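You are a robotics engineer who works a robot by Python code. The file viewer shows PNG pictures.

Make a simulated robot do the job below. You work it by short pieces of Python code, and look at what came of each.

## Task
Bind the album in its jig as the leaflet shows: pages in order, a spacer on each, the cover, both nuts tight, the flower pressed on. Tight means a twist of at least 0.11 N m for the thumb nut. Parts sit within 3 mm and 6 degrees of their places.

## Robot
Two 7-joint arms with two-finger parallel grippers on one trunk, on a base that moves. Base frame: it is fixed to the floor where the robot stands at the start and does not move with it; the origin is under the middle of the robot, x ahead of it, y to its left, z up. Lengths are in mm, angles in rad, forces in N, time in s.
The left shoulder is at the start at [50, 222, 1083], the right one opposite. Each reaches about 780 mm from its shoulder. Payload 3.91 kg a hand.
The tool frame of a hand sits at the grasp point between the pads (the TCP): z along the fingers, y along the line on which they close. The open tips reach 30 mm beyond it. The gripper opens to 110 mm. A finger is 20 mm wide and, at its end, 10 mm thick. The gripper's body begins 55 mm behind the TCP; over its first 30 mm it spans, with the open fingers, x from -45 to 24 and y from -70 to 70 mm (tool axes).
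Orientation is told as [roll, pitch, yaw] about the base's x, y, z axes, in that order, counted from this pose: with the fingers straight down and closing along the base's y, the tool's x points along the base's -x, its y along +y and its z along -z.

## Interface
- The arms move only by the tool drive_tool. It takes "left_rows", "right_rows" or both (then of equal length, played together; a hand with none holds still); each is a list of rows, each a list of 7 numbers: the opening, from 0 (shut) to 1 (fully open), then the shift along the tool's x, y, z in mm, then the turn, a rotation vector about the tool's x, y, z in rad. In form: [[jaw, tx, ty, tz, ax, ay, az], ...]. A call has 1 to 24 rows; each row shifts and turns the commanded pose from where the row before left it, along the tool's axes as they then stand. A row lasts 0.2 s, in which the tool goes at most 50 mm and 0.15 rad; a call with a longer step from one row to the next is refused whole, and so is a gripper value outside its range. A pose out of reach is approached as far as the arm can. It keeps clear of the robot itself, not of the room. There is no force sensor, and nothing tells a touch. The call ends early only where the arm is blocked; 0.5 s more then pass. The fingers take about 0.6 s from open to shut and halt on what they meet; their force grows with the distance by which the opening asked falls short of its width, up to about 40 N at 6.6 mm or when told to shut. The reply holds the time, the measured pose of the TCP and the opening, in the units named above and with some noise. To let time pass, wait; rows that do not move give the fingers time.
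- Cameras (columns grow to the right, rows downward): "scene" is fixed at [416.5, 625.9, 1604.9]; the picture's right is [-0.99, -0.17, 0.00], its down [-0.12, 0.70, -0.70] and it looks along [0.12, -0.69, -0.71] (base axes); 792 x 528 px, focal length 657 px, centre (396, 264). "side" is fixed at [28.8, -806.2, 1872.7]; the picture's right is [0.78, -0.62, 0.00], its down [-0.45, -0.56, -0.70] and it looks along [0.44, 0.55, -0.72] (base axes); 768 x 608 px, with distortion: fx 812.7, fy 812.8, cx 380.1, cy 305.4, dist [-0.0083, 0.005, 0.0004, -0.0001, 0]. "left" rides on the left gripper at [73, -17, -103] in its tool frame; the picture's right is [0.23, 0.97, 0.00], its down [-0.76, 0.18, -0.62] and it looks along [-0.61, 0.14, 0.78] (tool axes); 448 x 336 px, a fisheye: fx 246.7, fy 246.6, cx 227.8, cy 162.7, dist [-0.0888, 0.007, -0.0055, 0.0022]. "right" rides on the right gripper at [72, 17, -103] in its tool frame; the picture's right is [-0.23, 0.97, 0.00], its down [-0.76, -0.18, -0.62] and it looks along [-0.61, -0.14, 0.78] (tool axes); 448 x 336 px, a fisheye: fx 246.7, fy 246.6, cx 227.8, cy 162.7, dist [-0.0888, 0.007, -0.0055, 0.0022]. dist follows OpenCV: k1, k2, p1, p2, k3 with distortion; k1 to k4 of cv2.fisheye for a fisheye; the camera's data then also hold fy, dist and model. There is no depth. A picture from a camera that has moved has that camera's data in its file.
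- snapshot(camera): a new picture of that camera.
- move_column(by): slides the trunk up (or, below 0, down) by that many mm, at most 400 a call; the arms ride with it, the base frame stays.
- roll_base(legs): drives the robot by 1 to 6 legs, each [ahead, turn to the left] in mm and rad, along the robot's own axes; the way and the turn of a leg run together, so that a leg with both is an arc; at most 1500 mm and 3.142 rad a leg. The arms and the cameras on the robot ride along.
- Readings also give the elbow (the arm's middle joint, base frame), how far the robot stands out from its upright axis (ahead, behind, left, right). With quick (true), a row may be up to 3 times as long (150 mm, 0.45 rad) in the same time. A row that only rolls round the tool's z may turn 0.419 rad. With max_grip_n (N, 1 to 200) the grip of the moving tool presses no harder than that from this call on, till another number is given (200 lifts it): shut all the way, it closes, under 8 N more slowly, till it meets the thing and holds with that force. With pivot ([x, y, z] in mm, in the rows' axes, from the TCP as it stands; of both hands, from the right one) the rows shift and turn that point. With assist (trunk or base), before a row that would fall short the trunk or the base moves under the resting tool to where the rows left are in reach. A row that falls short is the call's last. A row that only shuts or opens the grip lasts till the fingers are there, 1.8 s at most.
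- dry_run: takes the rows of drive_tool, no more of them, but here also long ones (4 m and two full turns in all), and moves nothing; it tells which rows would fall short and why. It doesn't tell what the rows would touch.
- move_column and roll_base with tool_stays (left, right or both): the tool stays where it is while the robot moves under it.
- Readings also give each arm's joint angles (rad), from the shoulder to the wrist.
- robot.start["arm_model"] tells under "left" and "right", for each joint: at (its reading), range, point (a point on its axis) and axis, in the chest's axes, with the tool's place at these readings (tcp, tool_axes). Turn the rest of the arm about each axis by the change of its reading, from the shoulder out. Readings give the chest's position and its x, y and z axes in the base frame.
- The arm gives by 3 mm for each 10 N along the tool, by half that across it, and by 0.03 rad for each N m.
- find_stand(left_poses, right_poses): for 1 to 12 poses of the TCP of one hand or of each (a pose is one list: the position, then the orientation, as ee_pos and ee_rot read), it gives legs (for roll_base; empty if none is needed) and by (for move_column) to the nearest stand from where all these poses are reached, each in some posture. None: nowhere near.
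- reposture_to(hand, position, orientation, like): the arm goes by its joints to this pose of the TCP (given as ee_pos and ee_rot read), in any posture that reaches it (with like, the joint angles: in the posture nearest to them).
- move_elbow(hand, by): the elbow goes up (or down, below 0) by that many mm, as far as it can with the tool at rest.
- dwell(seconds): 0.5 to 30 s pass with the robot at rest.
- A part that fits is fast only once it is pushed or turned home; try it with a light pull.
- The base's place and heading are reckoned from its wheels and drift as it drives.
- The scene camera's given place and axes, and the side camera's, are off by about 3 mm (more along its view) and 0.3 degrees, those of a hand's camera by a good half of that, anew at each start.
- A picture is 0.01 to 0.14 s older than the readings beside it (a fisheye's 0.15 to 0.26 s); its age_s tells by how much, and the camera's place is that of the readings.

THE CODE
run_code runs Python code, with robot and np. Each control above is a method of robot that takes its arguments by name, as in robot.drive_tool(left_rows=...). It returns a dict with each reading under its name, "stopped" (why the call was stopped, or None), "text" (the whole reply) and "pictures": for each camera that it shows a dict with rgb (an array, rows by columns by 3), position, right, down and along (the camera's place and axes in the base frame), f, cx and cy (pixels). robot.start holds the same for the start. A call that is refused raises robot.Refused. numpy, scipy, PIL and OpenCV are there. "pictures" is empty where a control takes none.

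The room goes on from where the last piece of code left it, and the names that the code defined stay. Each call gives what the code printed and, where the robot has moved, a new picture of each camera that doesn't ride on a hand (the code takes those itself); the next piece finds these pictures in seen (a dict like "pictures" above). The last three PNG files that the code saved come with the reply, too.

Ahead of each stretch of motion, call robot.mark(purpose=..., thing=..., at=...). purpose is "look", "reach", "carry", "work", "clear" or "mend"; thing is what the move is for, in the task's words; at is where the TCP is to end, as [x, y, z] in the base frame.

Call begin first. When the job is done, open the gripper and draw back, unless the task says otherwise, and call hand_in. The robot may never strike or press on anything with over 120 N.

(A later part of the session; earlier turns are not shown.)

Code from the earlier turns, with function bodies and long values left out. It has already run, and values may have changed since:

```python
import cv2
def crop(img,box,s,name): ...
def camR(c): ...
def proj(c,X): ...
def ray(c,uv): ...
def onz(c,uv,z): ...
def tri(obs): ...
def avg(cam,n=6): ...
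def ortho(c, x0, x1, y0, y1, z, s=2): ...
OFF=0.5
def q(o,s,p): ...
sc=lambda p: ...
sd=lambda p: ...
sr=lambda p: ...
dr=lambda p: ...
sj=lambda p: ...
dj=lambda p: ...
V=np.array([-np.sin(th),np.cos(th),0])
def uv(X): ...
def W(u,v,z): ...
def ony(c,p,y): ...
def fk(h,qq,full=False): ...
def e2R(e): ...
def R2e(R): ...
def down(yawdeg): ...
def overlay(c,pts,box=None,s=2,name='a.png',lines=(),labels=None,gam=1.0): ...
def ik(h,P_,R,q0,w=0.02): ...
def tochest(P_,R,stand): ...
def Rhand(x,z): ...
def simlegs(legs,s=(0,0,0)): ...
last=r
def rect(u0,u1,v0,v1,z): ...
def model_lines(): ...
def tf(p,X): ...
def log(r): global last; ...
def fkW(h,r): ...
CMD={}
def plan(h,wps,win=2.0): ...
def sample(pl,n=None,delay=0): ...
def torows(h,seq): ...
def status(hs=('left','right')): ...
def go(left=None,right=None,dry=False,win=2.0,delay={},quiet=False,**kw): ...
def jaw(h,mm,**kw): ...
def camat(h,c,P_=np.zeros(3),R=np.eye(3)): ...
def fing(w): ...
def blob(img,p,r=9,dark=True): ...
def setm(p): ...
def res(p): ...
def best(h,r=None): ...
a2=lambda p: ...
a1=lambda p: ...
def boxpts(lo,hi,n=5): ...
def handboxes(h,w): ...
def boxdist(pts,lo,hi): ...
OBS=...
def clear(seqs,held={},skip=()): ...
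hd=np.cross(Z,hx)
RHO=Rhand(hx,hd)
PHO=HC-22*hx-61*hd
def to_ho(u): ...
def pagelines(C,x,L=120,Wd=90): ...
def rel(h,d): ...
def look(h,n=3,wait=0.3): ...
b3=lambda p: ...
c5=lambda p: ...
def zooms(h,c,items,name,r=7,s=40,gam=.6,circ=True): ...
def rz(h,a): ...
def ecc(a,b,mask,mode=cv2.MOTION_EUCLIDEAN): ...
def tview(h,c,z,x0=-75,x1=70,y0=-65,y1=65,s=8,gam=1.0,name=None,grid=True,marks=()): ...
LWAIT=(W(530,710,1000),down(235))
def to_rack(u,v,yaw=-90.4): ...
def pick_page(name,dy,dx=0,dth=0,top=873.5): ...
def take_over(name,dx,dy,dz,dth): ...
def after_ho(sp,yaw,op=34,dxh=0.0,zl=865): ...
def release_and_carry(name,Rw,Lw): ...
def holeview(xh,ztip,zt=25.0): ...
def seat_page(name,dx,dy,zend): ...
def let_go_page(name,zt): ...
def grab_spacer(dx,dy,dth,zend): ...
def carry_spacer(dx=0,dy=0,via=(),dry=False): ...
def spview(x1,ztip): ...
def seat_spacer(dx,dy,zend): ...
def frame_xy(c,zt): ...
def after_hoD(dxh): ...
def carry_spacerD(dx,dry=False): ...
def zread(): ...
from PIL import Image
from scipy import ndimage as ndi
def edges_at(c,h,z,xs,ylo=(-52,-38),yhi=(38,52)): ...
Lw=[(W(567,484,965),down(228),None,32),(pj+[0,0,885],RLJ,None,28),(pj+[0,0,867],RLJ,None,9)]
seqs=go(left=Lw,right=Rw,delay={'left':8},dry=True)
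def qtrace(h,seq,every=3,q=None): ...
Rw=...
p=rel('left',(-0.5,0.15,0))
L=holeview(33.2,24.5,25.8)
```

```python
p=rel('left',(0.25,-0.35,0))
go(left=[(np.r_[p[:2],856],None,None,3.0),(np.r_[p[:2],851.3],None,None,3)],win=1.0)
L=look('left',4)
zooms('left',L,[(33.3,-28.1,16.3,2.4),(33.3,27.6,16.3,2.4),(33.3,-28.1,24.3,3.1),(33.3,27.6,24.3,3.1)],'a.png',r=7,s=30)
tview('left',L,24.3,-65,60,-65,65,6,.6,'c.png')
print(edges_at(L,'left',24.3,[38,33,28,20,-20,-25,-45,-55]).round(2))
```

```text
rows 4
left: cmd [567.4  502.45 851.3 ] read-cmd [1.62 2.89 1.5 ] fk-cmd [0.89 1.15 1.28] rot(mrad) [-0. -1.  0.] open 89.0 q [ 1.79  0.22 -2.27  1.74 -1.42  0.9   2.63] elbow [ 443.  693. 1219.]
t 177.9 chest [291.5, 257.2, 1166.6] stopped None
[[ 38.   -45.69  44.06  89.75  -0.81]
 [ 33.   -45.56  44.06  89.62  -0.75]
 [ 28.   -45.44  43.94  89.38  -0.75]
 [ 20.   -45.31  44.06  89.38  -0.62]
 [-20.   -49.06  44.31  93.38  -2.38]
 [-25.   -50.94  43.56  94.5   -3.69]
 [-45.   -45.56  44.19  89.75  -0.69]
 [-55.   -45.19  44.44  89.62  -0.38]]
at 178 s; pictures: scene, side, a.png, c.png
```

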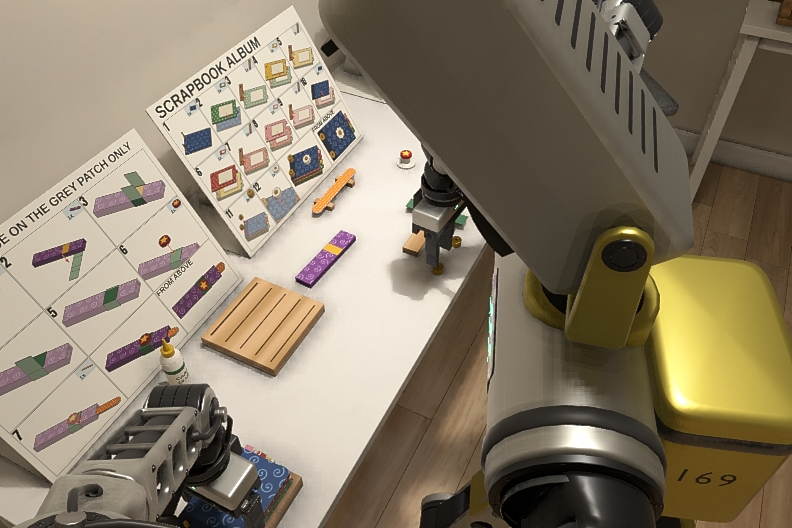

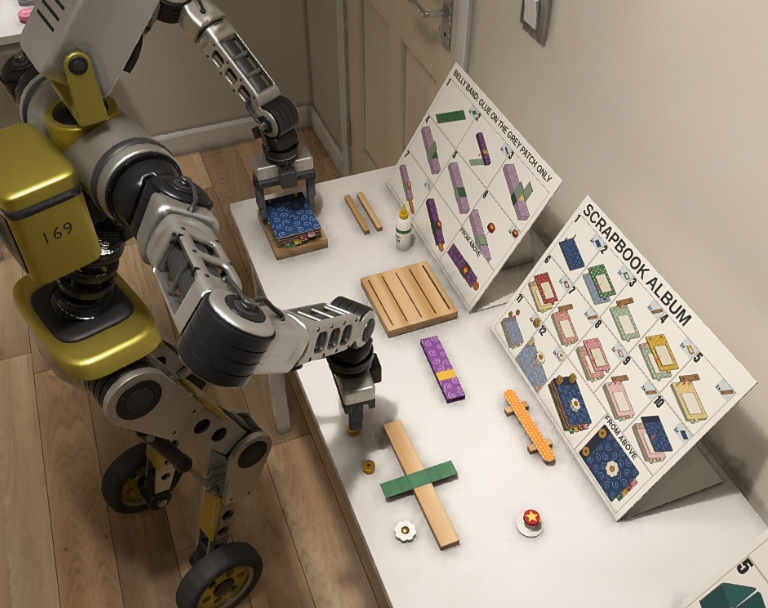

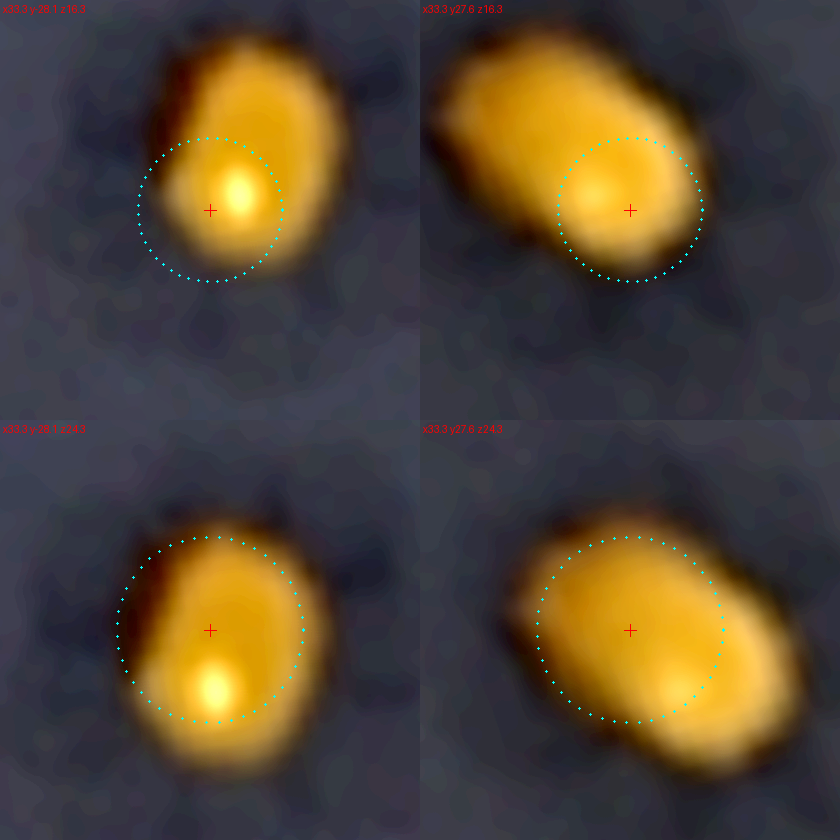

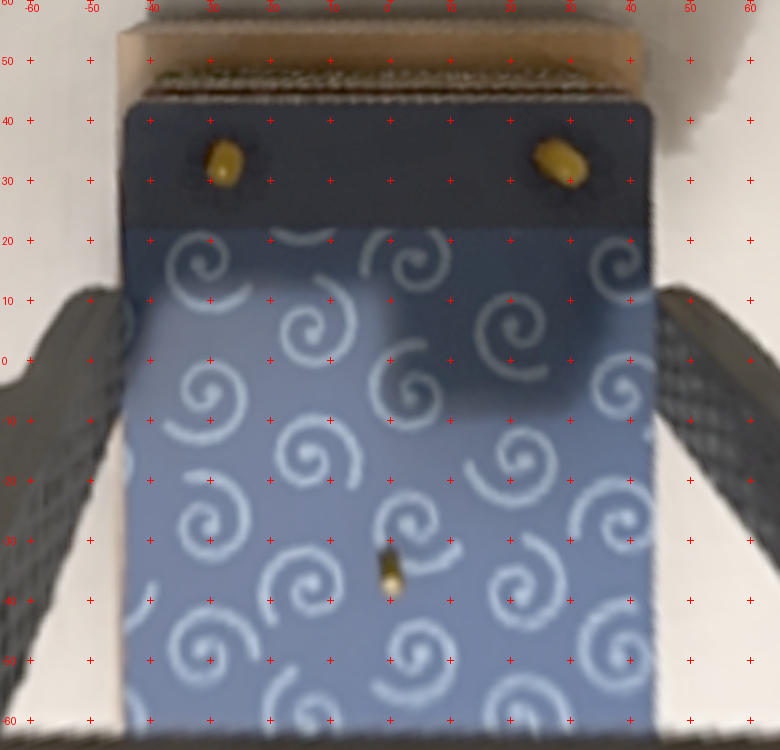

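```python
Lb=let_go_page('cover',24.3)
print(edges_at(Lb,'left',24.3,[38,33,28,20,0,-20,-25,-45,-55]).round(2))
R=look('right',4,0)
tview('right',R,850-790,-40,40,-40,40,10,.8,'a.png')
Image.fromarray(R['rgb'].astype(np.uint8)).resize((896,672),Image.BICUBIC).save('c.png')
```

```text
left: cmd [567.4  502.45 851.3 ] read-cmd [0.32 0.3  0.1 ] fk-cmd [ 1.21  1.72 -0.  ] rot(mrad) [ 2.  3. -1.] open 101.5 q [ 1.79  0.21 -2.27  1.73 -1.42  0.91  2.63] elbow [ 443.  691. 1216.]
t 178.5 chest [291.7, 257.2, 1166.5] stopped None
[[ 38.   -45.69  44.81  90.5   -0.44]
 [ 33.   -45.56  44.69  90.25  -0.44]
 [ 28.   -45.44  44.69  90.12  -0.38]
 [ 20.   -45.44  44.56  90.    -0.44]
 [  0.   -50.44  48.94  99.38  -0.75]
 [-20.   -46.06  44.69  90.75  -0.69]
 [-25.   -44.31  44.69  89.     0.19]
 [-45.   -45.56  44.44  90.    -0.56]
 [-55.   -45.44  44.44  89.88  -0.5 ]]
at 179 s; pictures: scene, side, b.png, a.png, c.png
```

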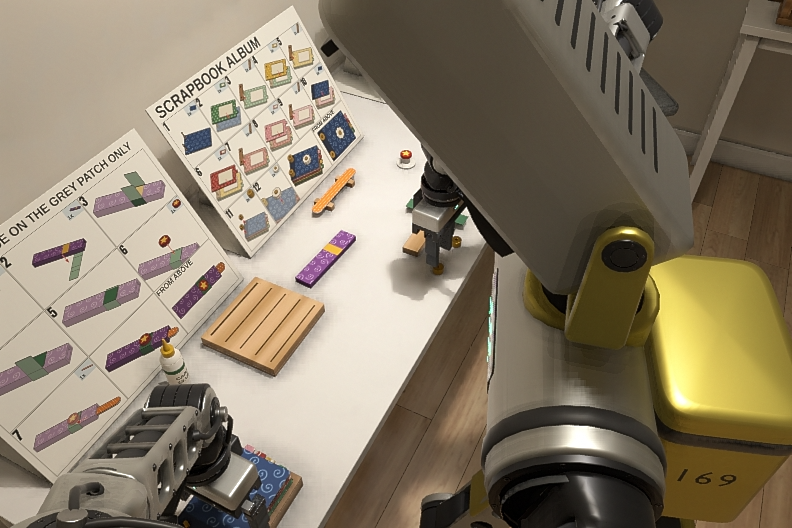

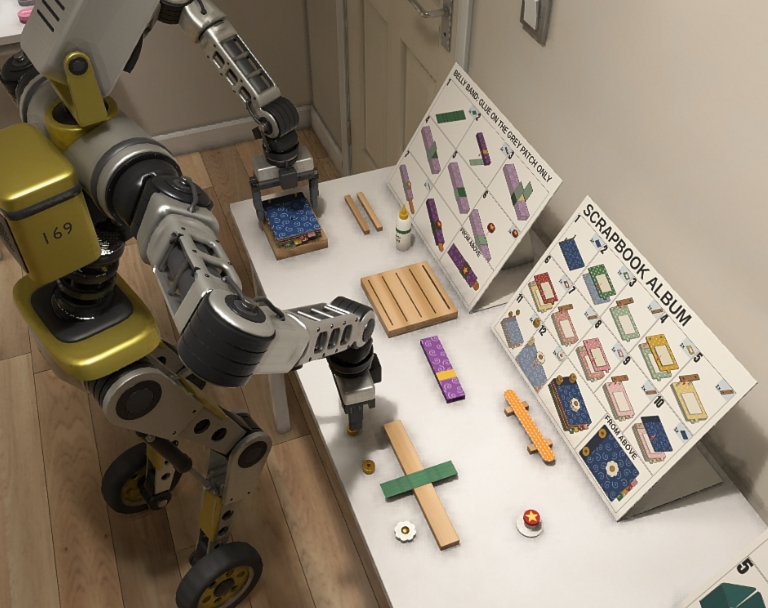

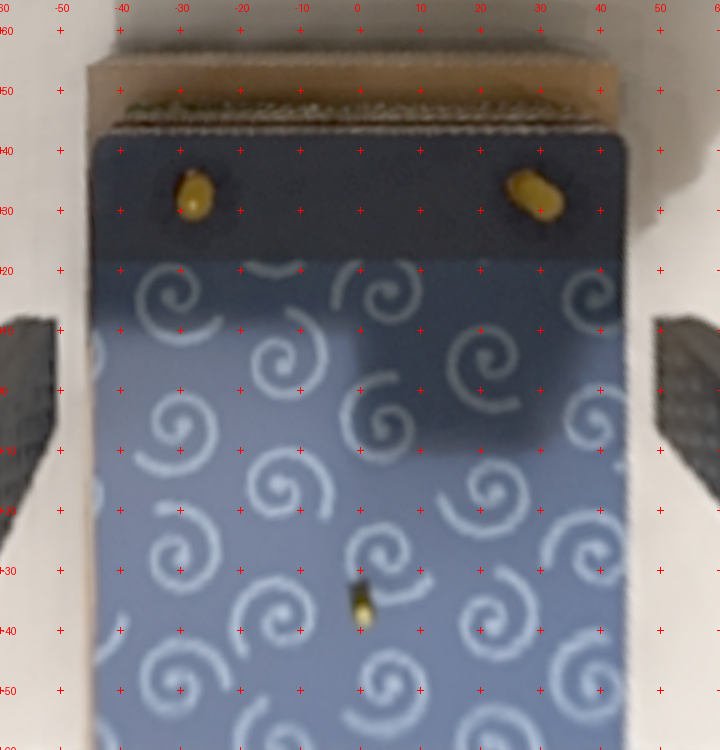

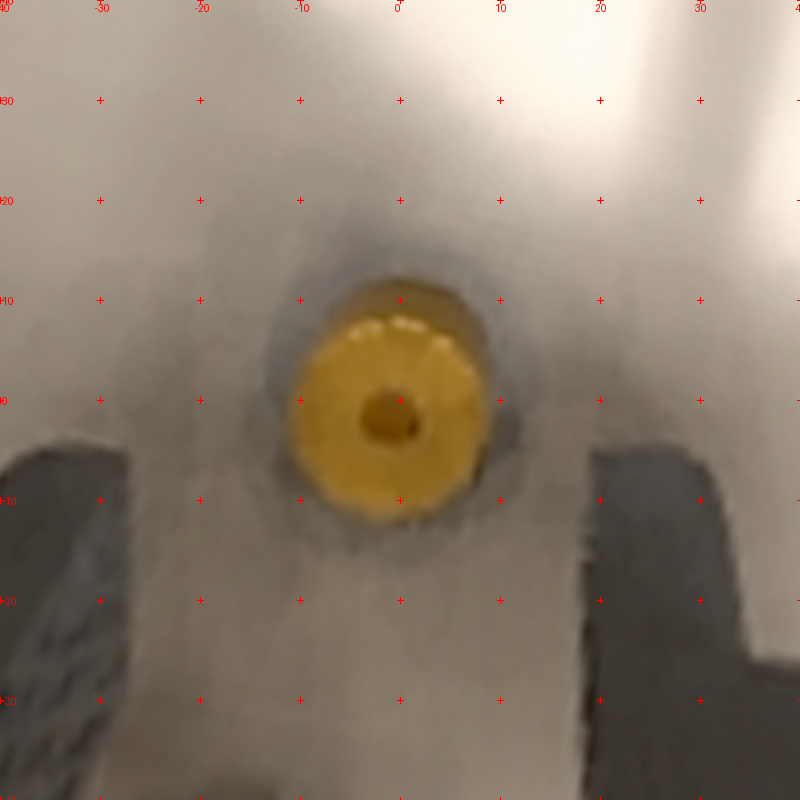

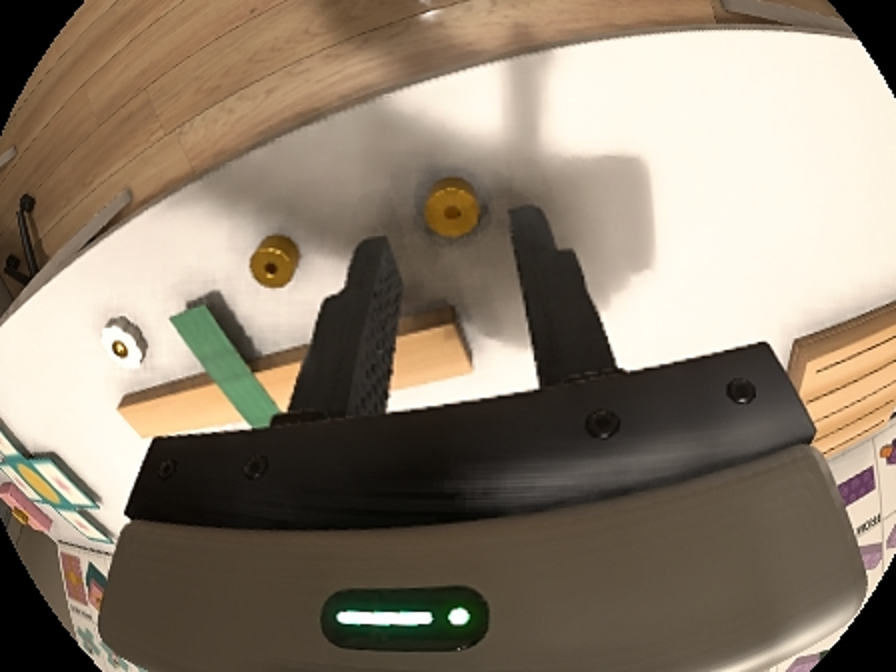

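```python
p=rel('right',(-1.2,-0.9,0))
robot.mark(purpose='reach',thing='first nut',at=[float(p[0]),float(p[1]),812.0])
pl=CMD['left'][0]
go(right=[(np.r_[p[:2],828],None,32,11),(np.r_[p[:2],812],None,30,6)],left=[(np.r_[pl[:2],900],None,None,24),(LWAIT[0],LWAIT[1],102,42)],win=1.5)
R=look('right',5)
def nutview(c,zt,x=0,y=0,name='a.png',zb=None):
    zb=zt+10.8 if zb is None else zb
    zooms('right',c,[(x,y,zt,[2.8,10.0]),(x,y,zb,[10.0])],name,r=16,s=18,gam=.8)
nutview(R,21.2)
```

```text
rows 10
left: cmd [ 530.  710. 1000.] read-cmd [2.23 1.18 1.8 ] fk-cmd [ 1.62 -0.24  1.67] rot(mrad) [-1. -1.  5.] open 101.5 q [ 2.11  0.92 -2.17  1.86 -1.31  1.34  1.46] elbow [ 274.  826. 1251.]
right: cmd [513.12 -26.   812.  ] read-cmd [-0.93  0.33  0.3 ] fk-cmd [-1.18  0.08  0.54] rot(mrad) [ 2.  5. -3.] open 30.5 q [ 0.95  1.88 -1.78  2.21 -1.96  0.83 -2.27] elbow [ 352. -161. 1205.]
t 181.0 chest [291.1, 256.1, 1163.7] stopped None
at 181 s; pictures: scene, side, a.png
```

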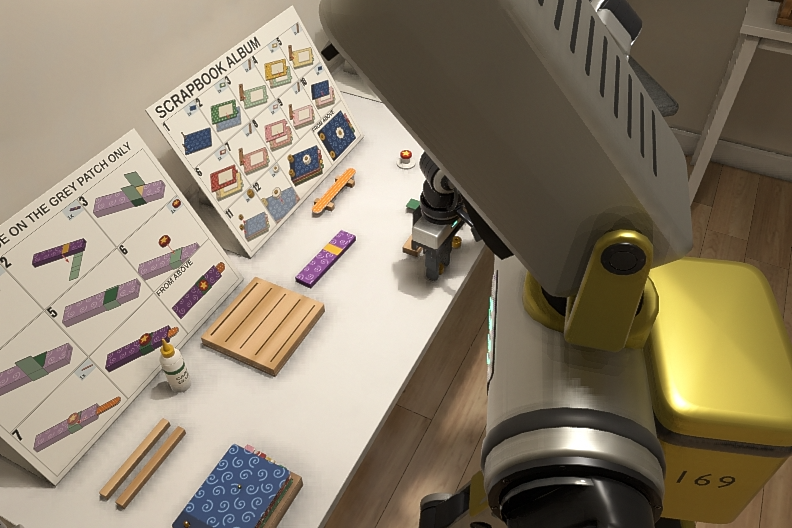

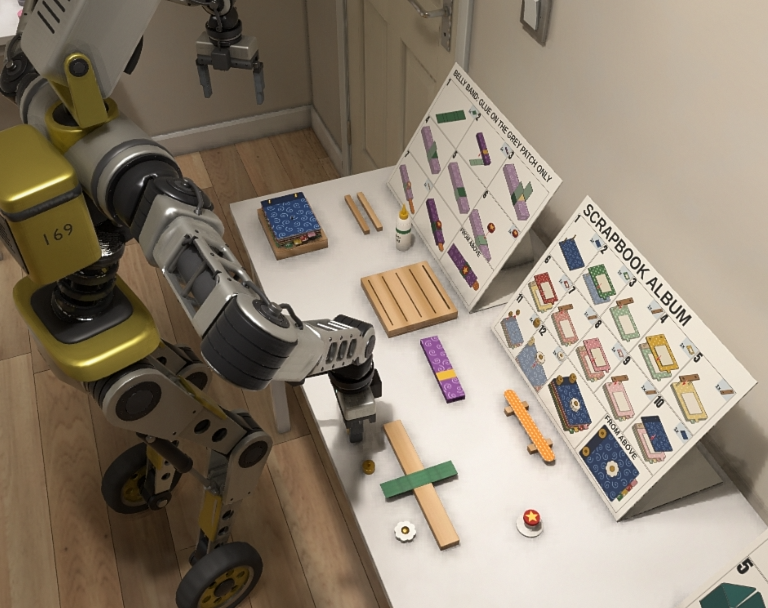

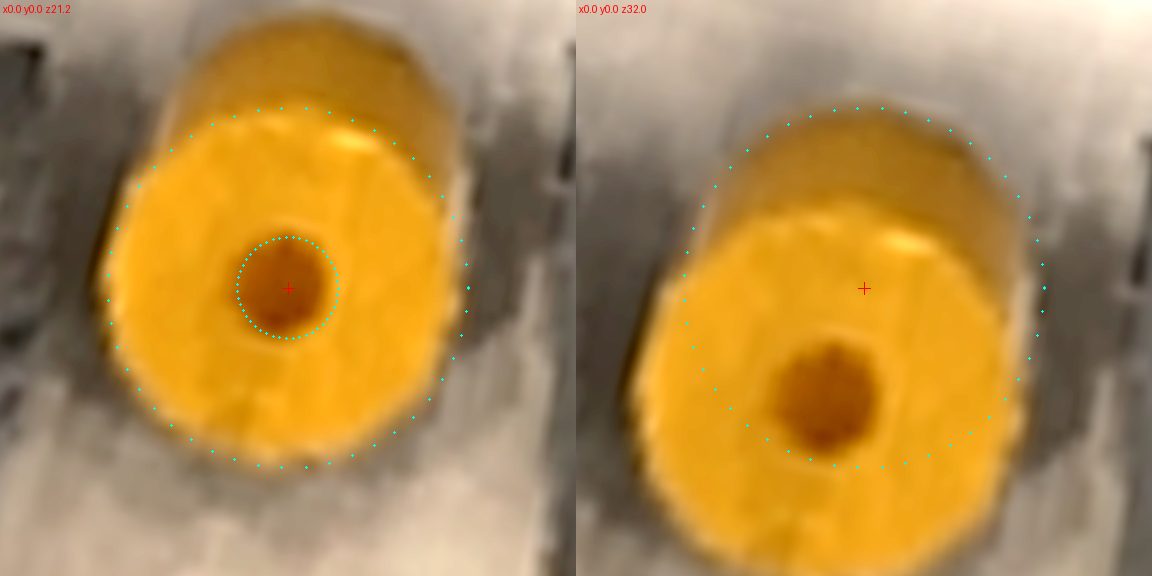

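```python
jaw('right',0,max_grip_n=20)
R=look('right',5); nutview(R,21.2); Rn1=R
PF=W(596.8,536.2,0); PN=W(541.2,536.5,0)
p=CMD['right'][0]
Rw=[(np.r_[p[:2],835],None,0,16),(W(535,20,895),down(0),0,40),(W(585,250,915),down(40),0,48),(PF+[0,0,912]-25*V,down(78),0,46),(PF+[0,0,895],down(80),0,18)]
seqs=go(right=Rw,dry=True); qn=qtrace('right',seqs['right'],2); clear(seqs)
```

```text
right: cmd [513.12 -26.   812.  ] read-cmd [-1.   0.2  0.2] fk-cmd [-1.17  0.18  0.58] rot(mrad) [ 2.  5. -3.] open 19.0 q [ 0.95  1.88 -1.78  2.21 -1.96  0.83 -2.27] elbow [ 352. -161. 1205.]
t 181.7 chest [291.1, 256.2, 1163.7] stopped None
rows 18
every row is in reach
0 [513. -26. 816.] [ 0.95  1.89 -1.77  2.22 -1.95  0.84 -2.28] 0.0 0.0
2 [520. -12. 852.] [ 0.99  1.94 -1.66  2.3  -1.87  0.97 -2.32] 0.0 0.0
4 [540.  46. 895.] [ 1.07  1.82 -1.49  2.4  -1.8   1.21 -2.28] 0.0 0.0
6 [560. 136. 905.] [ 1.14  1.46 -1.42  2.4  -1.81  1.42 -2.22] 0.0 0.0
8 [579. 227. 913.] [ 1.22  1.07 -1.42  2.28 -1.8   1.56 -2.26] 0.0 0.0
10 [588. 318. 914.] [ 1.27  0.73 -1.45  2.08 -1.8   1.61 -2.36] 0.0 0.0
12 [592. 409. 913.] [ 1.31  0.42 -1.47  1.82 -1.8   1.62 -2.54] 0.0 0.0
14 [596. 494. 911.] [ 1.34  0.13 -1.5   1.49 -1.8   1.6  -2.8 ] 0.0 0.0
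16 [597. 532. 898.] [ 1.34 -0.   -1.52  1.3  -1.81  1.56 -2.92] 0.0 0.0
17 [597. 536. 895.] [ 1.33 -0.02 -1.52  1.28 -1.81  1.55 -2.93] 0.0 0.0
{('right', 'f-', 'posts'): (29, 17), ('right', 'f-', 'table'): (5, 0), ('right', 'f+', 'posts'): (29, 17), ('right', 'f+', 'table'): (5, 0), ('right', 'wrist', 'left body'): (29, 17), ('right', 'wrist', 'left wrist'): (27, 17)}
at 182 s; pictures: scene, side, a.png
```

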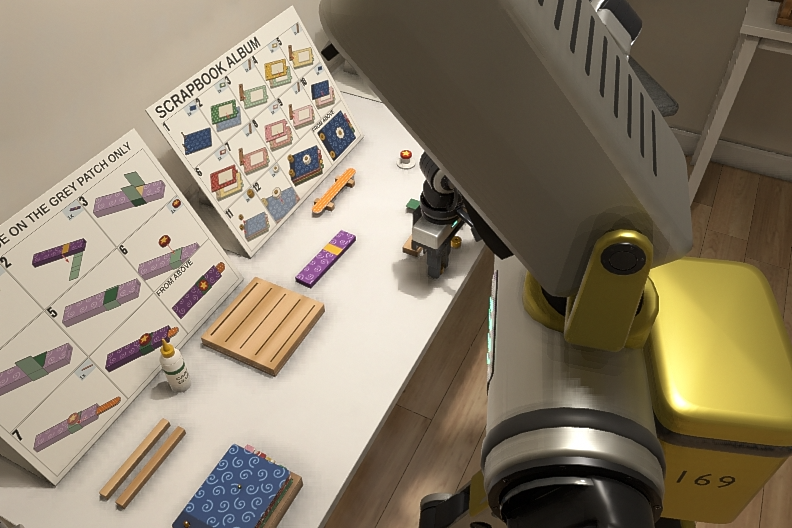

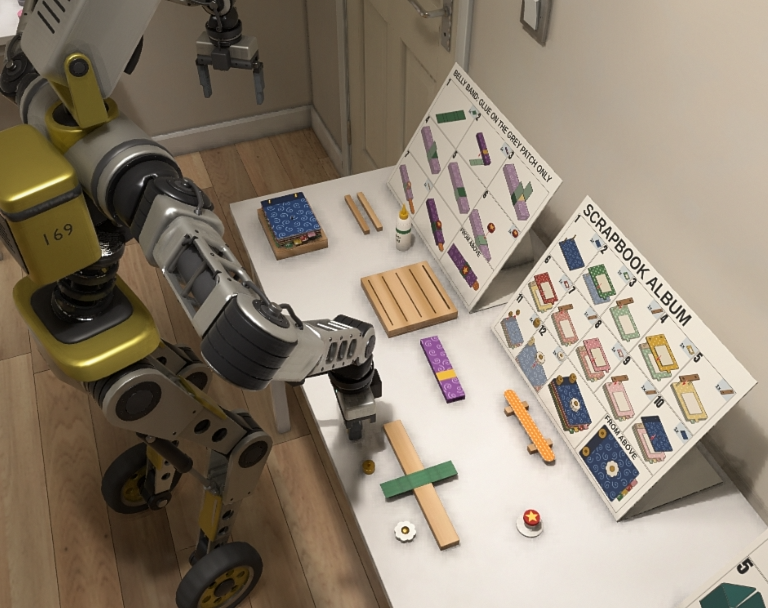

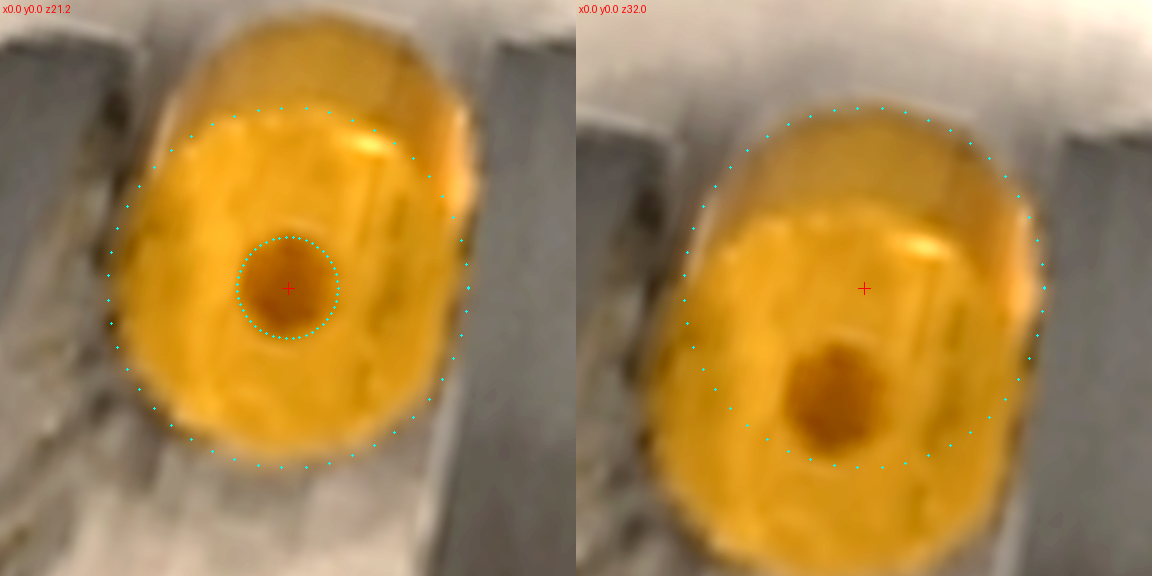

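```python
Rw=[(np.r_[p[:2],835],None,0,16),(W(535,20,895),down(0),0,40),(W(585,250,915),down(38),0,48),(PF+[0,0,912]-25*V,down(73),0,46),(PF+[0,0,895],down(75),0,18)]
robot.mark(purpose='carry',thing='first nut',at=[float(PF[0]),float(PF[1]),867.0])
go(right=Rw,left=[(W(525,745,1000),None,None,8)],delay={'left':4})
R=look('right',6); Rh1=R
tview('right',R,895-828.3,-60,70,-75,75,7,.6,'a.png')
Image.fromarray(R['rgb'].astype(np.uint8)).resize((896,672),Image.BICUBIC).save('c.png')
nutview(R,21.2,name='b.png')
```

```text
rows 18
left: cmd [ 525.  745. 1000.] read-cmd [1.85 0.51 0.6 ] fk-cmd [ 0.48 -0.68 -0.07] rot(mrad) [-0. -2. -2.] open 101.5 q [ 2.09  1.   -2.15  1.81 -1.34  1.38  1.35] elbow [ 258.  835. 1239.]
right: cmd [596.8 536.2 895. ] read-cmd [ 1.03 -0.61  2.8 ] fk-cmd [-0.31  0.14  2.1 ] rot(mrad) [ 2.  3. -3.] open 19.0 q [ 1.33 -0.01 -1.5   1.28 -1.82  1.56 -2.84] elbow [ 590.  246. 1096.]
t 185.6 chest [291.1, 256.2, 1164.1] stopped None
at 186 s; pictures: scene, side, a.png, c.png, b.png
```

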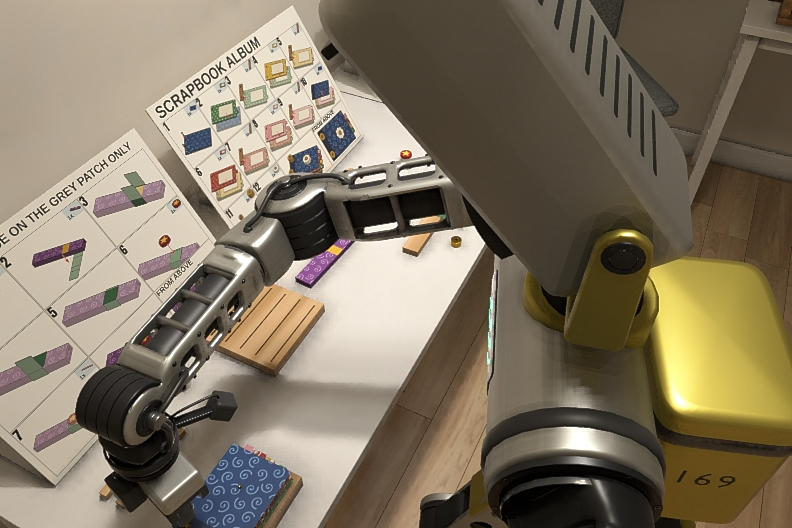

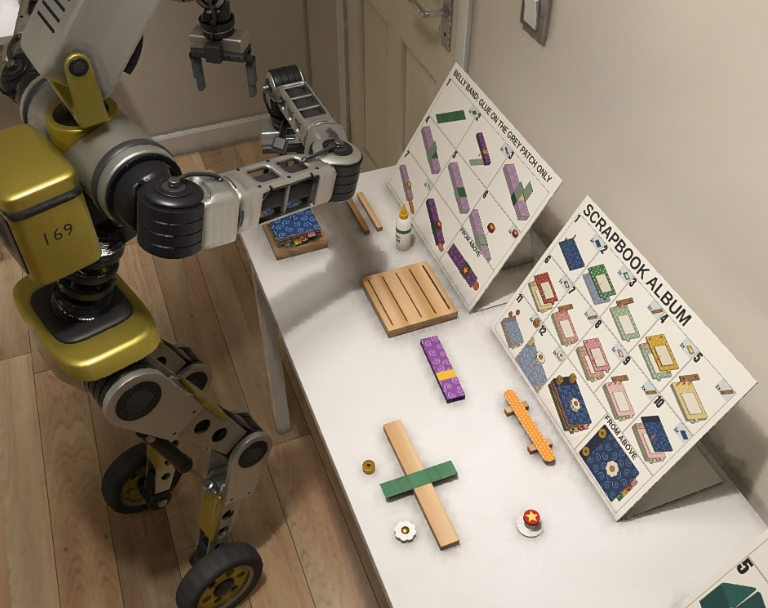

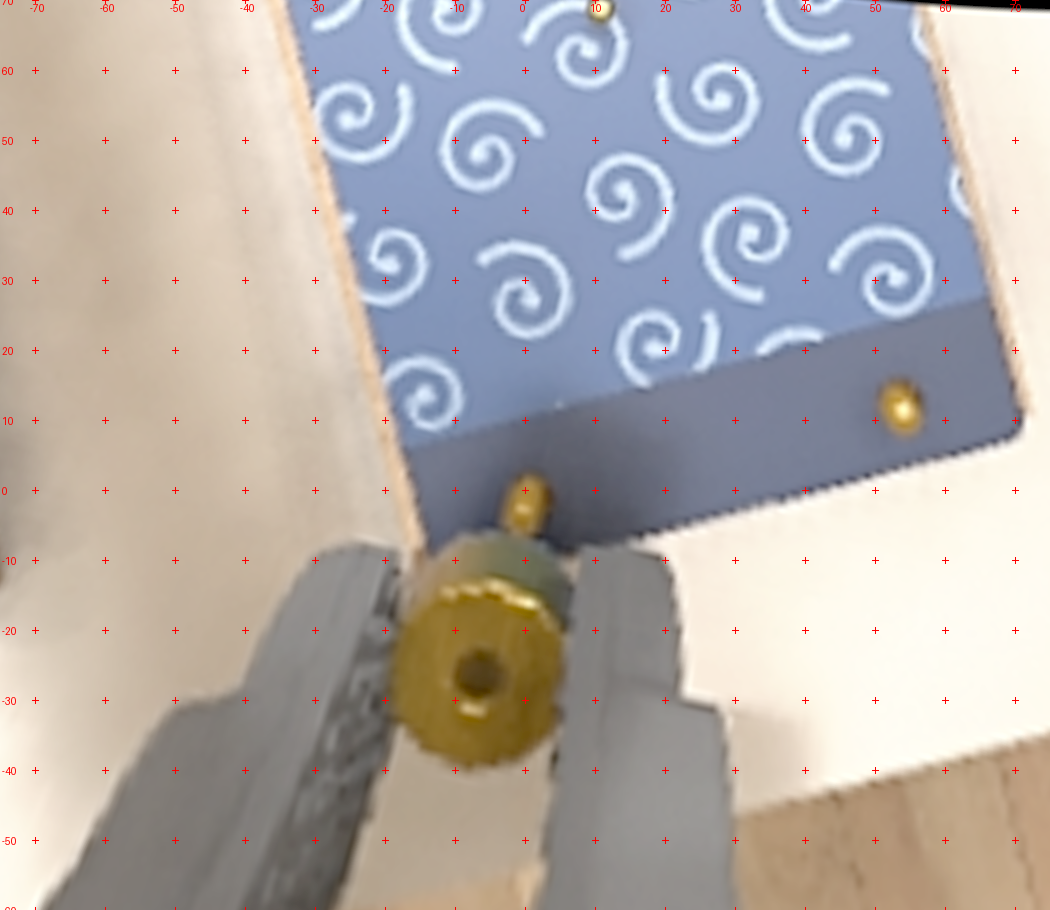

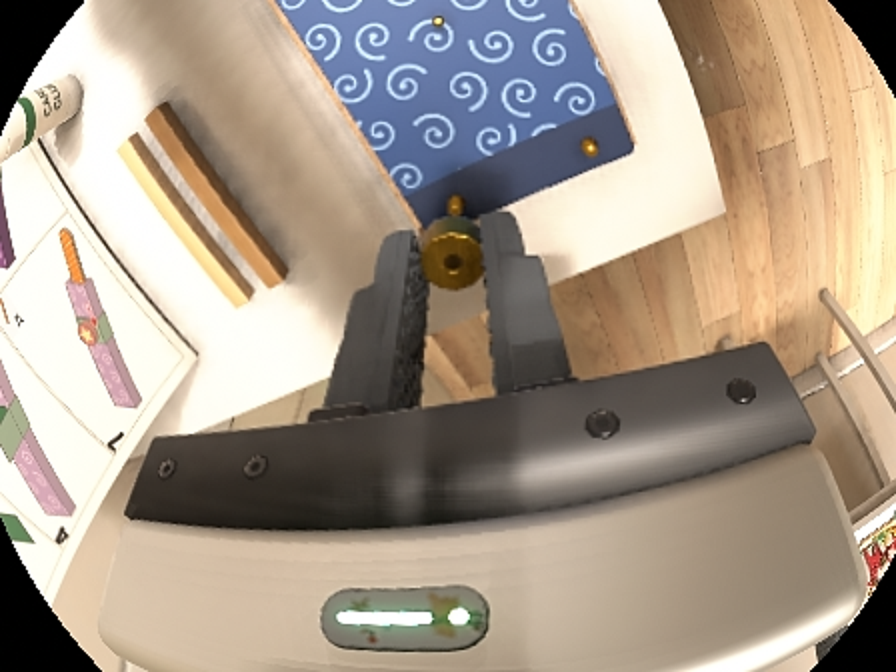

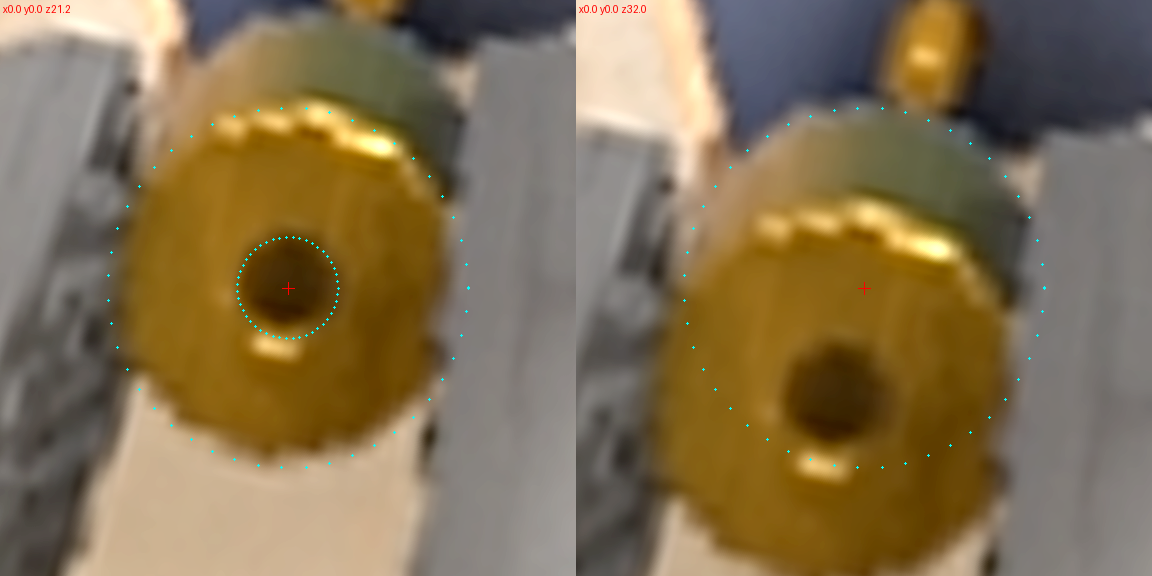

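```python
zooms('right',Rh1,[(-0.5,1,68.5,3.1),(13.5,53.5,68.5,3.1),(-0.5,1,62,2.3),(13.5,53.5,62,2.3)],'a.png',r=8,s=28)
```

```text
at 186 s; pictures: a.png
```

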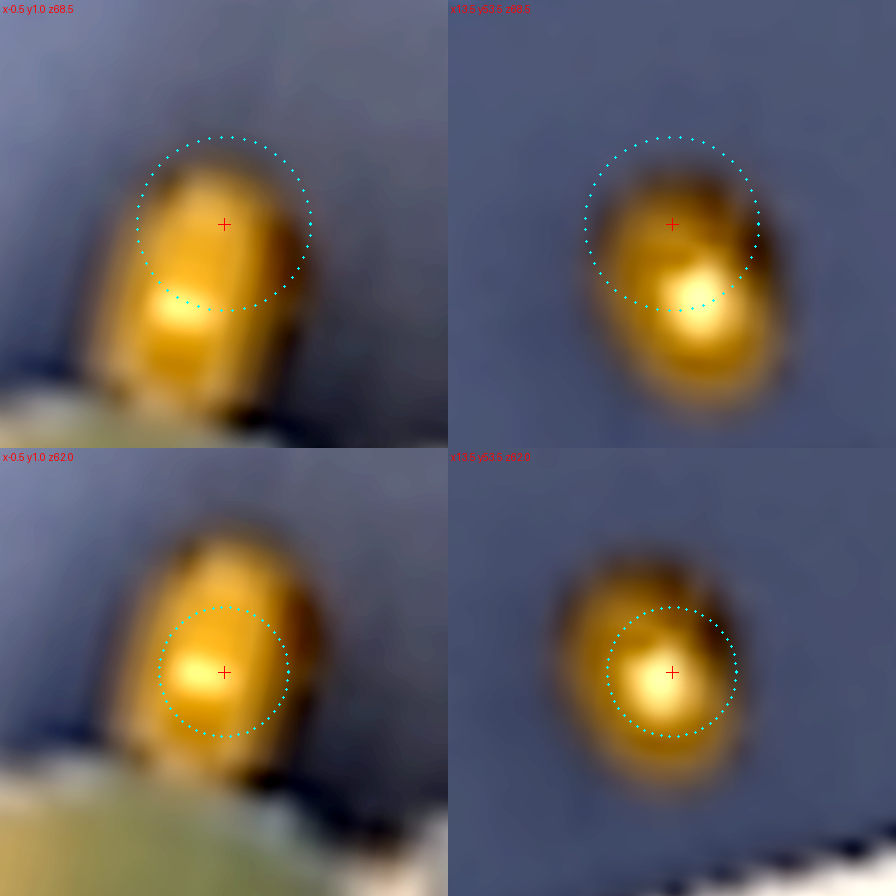

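```python
from scipy.optimize import least_squares
Lref=L
def hp(img,s0=0.8,s1=4.0):
    g=img.astype(float).mean(2)**0.7
    d=ndi.gaussian_filter(g,s0)-ndi.gaussian_filter(g,s1)
    return d
SS=2.0
ga,gb=np.meshgrid(np.arange(-58,19.1,1/SS),np.arange(-41,41.1,1/SS),indexing='ij')
def sampleplane(h,c,P3):
    p=proj(camat(h,c),P3)-OFF
    g=(c['rgb'].astype(float).mean(2)/255)**0.7
    return ndi.map_coordinates(g,[p[...,1],p[...,0]],order=1,mode='nearest'),p
def norm(g):
    d=ndi.gaussian_filter(g,0.6*SS)-ndi.gaussian_filter(g,3*SS)
    return d/np.sqrt(ndi.gaussian_filter(d*d,6*SS)+1e-5)
TEX=norm(sampleplane('left',Lref,np.stack([ga,gb,np.full_like(ga,24.3)],-1))[0])
MASK=np.ones((336,448),np.uint8)
cv2.fillPoly(MASK,[np.array([(178,108),(215,100),(275,98),(305,172),(448,150),(448,336),(0,336),(0,215),(135,198),(155,140)])],0)
yy,xx=np.mgrid[:336,:448]; MASK[np.hypot(xx-227.8,yy-162.7)>228]=0; MASK[:4]=0; MASK[:,:4]=0; MASK[:,-4:]=0
HOLE={'near':np.array([33.3,-28.1]),'far':np.array([33.4,27.6]),'stud':np.array([-32.9,-0.3])}
def cov2tool(x,ab,anchor,dz=0):
    ab=np.asarray(ab,float)-HOLE[anchor]; c_,s_=np.cos(x[3]),np.sin(x[3])
    X=c_*ab[...,0]-s_*ab[...,1]; Y=s_*ab[...,0]+c_*ab[...,1]
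    tx,ty=(x[4],x[5]) if len(x)>4 else (0,0)
    return np.stack([X+x[0],Y+x[1],x[2]+tx*X+ty*Y+dz],-1)
def track(c,x0,anchor,tilt=False,mask=None,show=None):
    mask=MASK if mask is None else mask
    AB=np.stack([ga,gb],-1); x=np.array(list(x0)+([0,0] if tilt and len(x0)==4 else []),float)
    for it,bl in enumerate([2.0,0.0,0.0]):
        _,p=sampleplane('right',c,cov2tool(x,AB,anchor))
        m=ndi.map_coordinates(mask,[p[...,1],p[...,0]],order=0,cval=0)>0
        m&=np.hypot(ga+34,gb)>7; m=ndi.binary_erosion(m,iterations=6,border_value=1)
        def f(x):
            d=norm(sampleplane('right',c,cov2tool(x,AB,anchor))[0])-TEX
            if bl: d=ndi.gaussian_filter(d,bl*SS/2)
            return d[m][::2]
        s=least_squares(f,x,x_scale=[1,1,1,.01]+[.01]*(len(x)-4),diff_step=None,loss='soft_l1',f_scale=.5,jac=lambda x:np.stack([(f(x+e)-f(x-e))/(2*e.sum()) for e in np.diag([.1,.1,.2,.002,.004,.004][:len(x)])],1),max_nfev=25); x=s.x
    g=norm(sampleplane('right',c,cov2tool(x,AB,anchor))[0]); ncc=np.corrcoef(g[m],TEX[m])[0,1]
    if show: Image.fromarray(np.clip(np.stack([g*m,TEX*m,TEX*m],-1)[::-1]*45+110,0,255).astype(np.uint8)).resize((ga.shape[1]*4,ga.shape[0]*4)).save(show)
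    print('track',anchor,np.round(x[:3],2),'deg',round(np.degrees(x[3]),2),'tilt',np.round(x[4:]*1000,1),'ncc',round(ncc,3),'area',int(m.sum()/SS**2))
    return x
x1=track(Rh1,[-1,0.5,68,np.radians(165.6)],'far',show='b.png')
x1t=track(Rh1,x1,'far',tilt=True)
for x in (x1,x1t): print([cov2tool(x,HOLE[k],'far').round(2) for k in HOLE])
pf=cov2tool(x1,HOLE['far'],'far'); pn=cov2tool(x1,HOLE['near'],'far')
zooms('right',Rh1,[(*pf,3.1),(*pn,3.1),(*(pf-[0,0,6.5]),2.3),(*(pn-[0,0,6.5]),2.3)],'a.png',r=8,s=28)
```

```text
track far [-2.43  0.54 70.16] deg 165.45 tilt [] ncc 0.916 area 4479
track far [-2.43  0.56 69.37] deg 165.39 tilt [18.9 -5.4] ncc 0.918 area 4478
[array([11.66, 54.43, 70.16]), array([-2.43,  0.54, 70.16]), array([68.75, 10.89, 70.16])]
[array([11.72, 54.43, 69.34]), array([-2.43,  0.56, 69.37]), array([68.77, 10.83, 70.65])]
at 186 s; pictures: b.png, a.png
```

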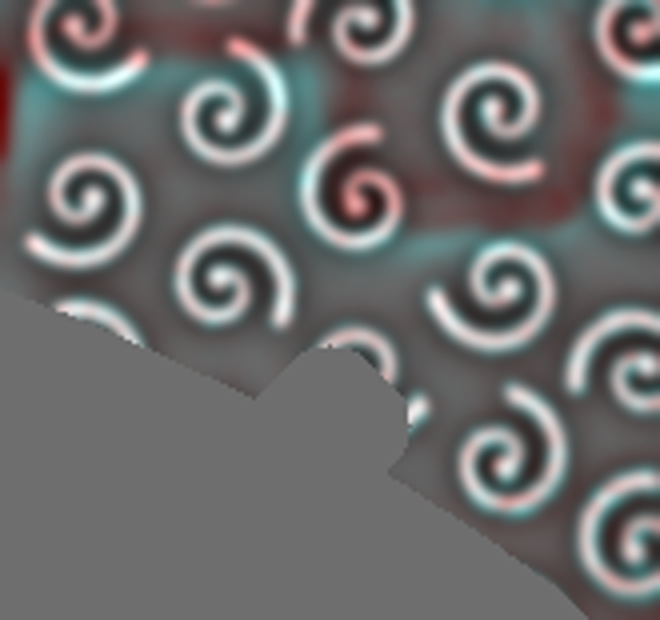

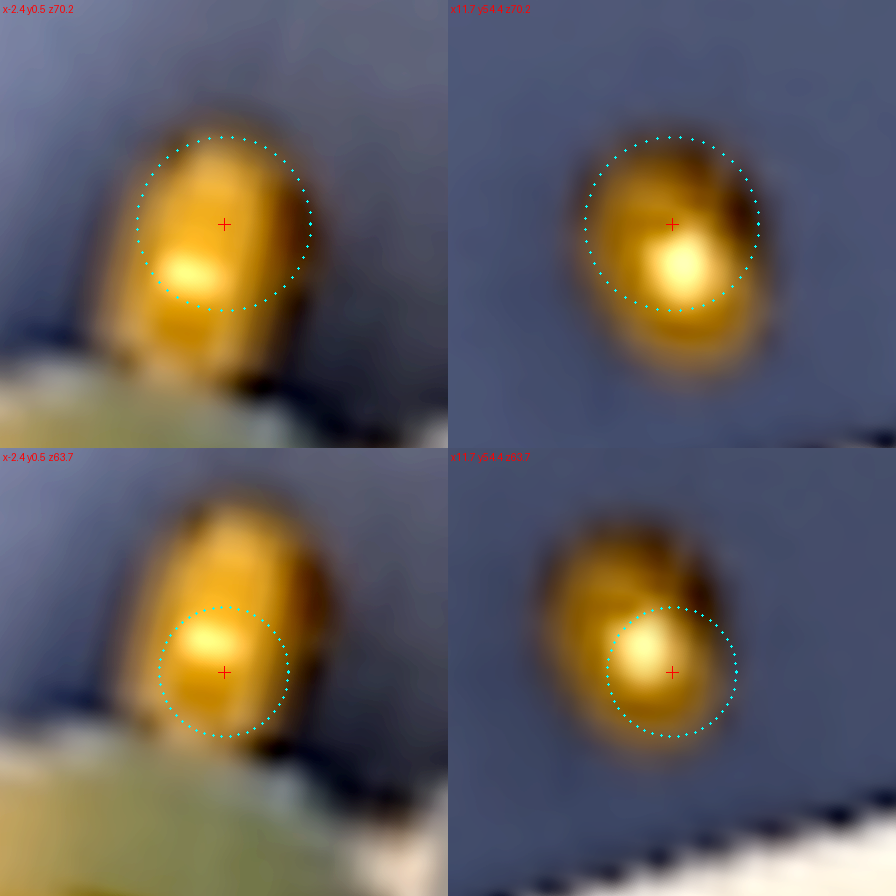

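```python
HOLE['far']=np.array([32.85,27.7]); HOLE['near']=np.array([32.7,-27.85])
p=rel('right',(-2.0,0.4,0))
go(right=[(np.r_[p[:2],878],None,0,10),(np.r_[p[:2],868.5],None,0,5)],win=1.0)
R=look('right',6)
x=track(R,[0,0,41,np.radians(165.45)],'far',show='b.png'); xt=track(R,x,'far',tilt=True)
pn=cov2tool(x,HOLE['near'],'far')
zooms('right',R,[(0,0,21.2,[2.8,10]),(*pn,3.1)],'a.png',r=14,s=18)
tview('right',R,x[2],-60,70,-75,75,7,.6,'c.png');
```

```text
rows 5
right: cmd [596.93 538.24 868.5 ] read-cmd [-0.07  0.51  1.9 ] fk-cmd [-0.86  0.11  1.03] rot(mrad) [ 2.  3. -5.] open 19.0 q [ 1.28 -0.03 -1.54  1.24 -1.85  1.51 -2.86] elbow [ 580.  248. 1082.]
t 187.0 chest [291.1, 256.2, 1164.1] stopped None
track far [ 2.78 -1.05 42.94] deg 165.38 tilt [] ncc 0.911 area 4211
track far [ 2.8  -1.03 42.2 ] deg 165.31 tilt [17.1 -6.8] ncc 0.913 area 4209
at 187 s; pictures: scene, side, b.png, a.png, c.png
```

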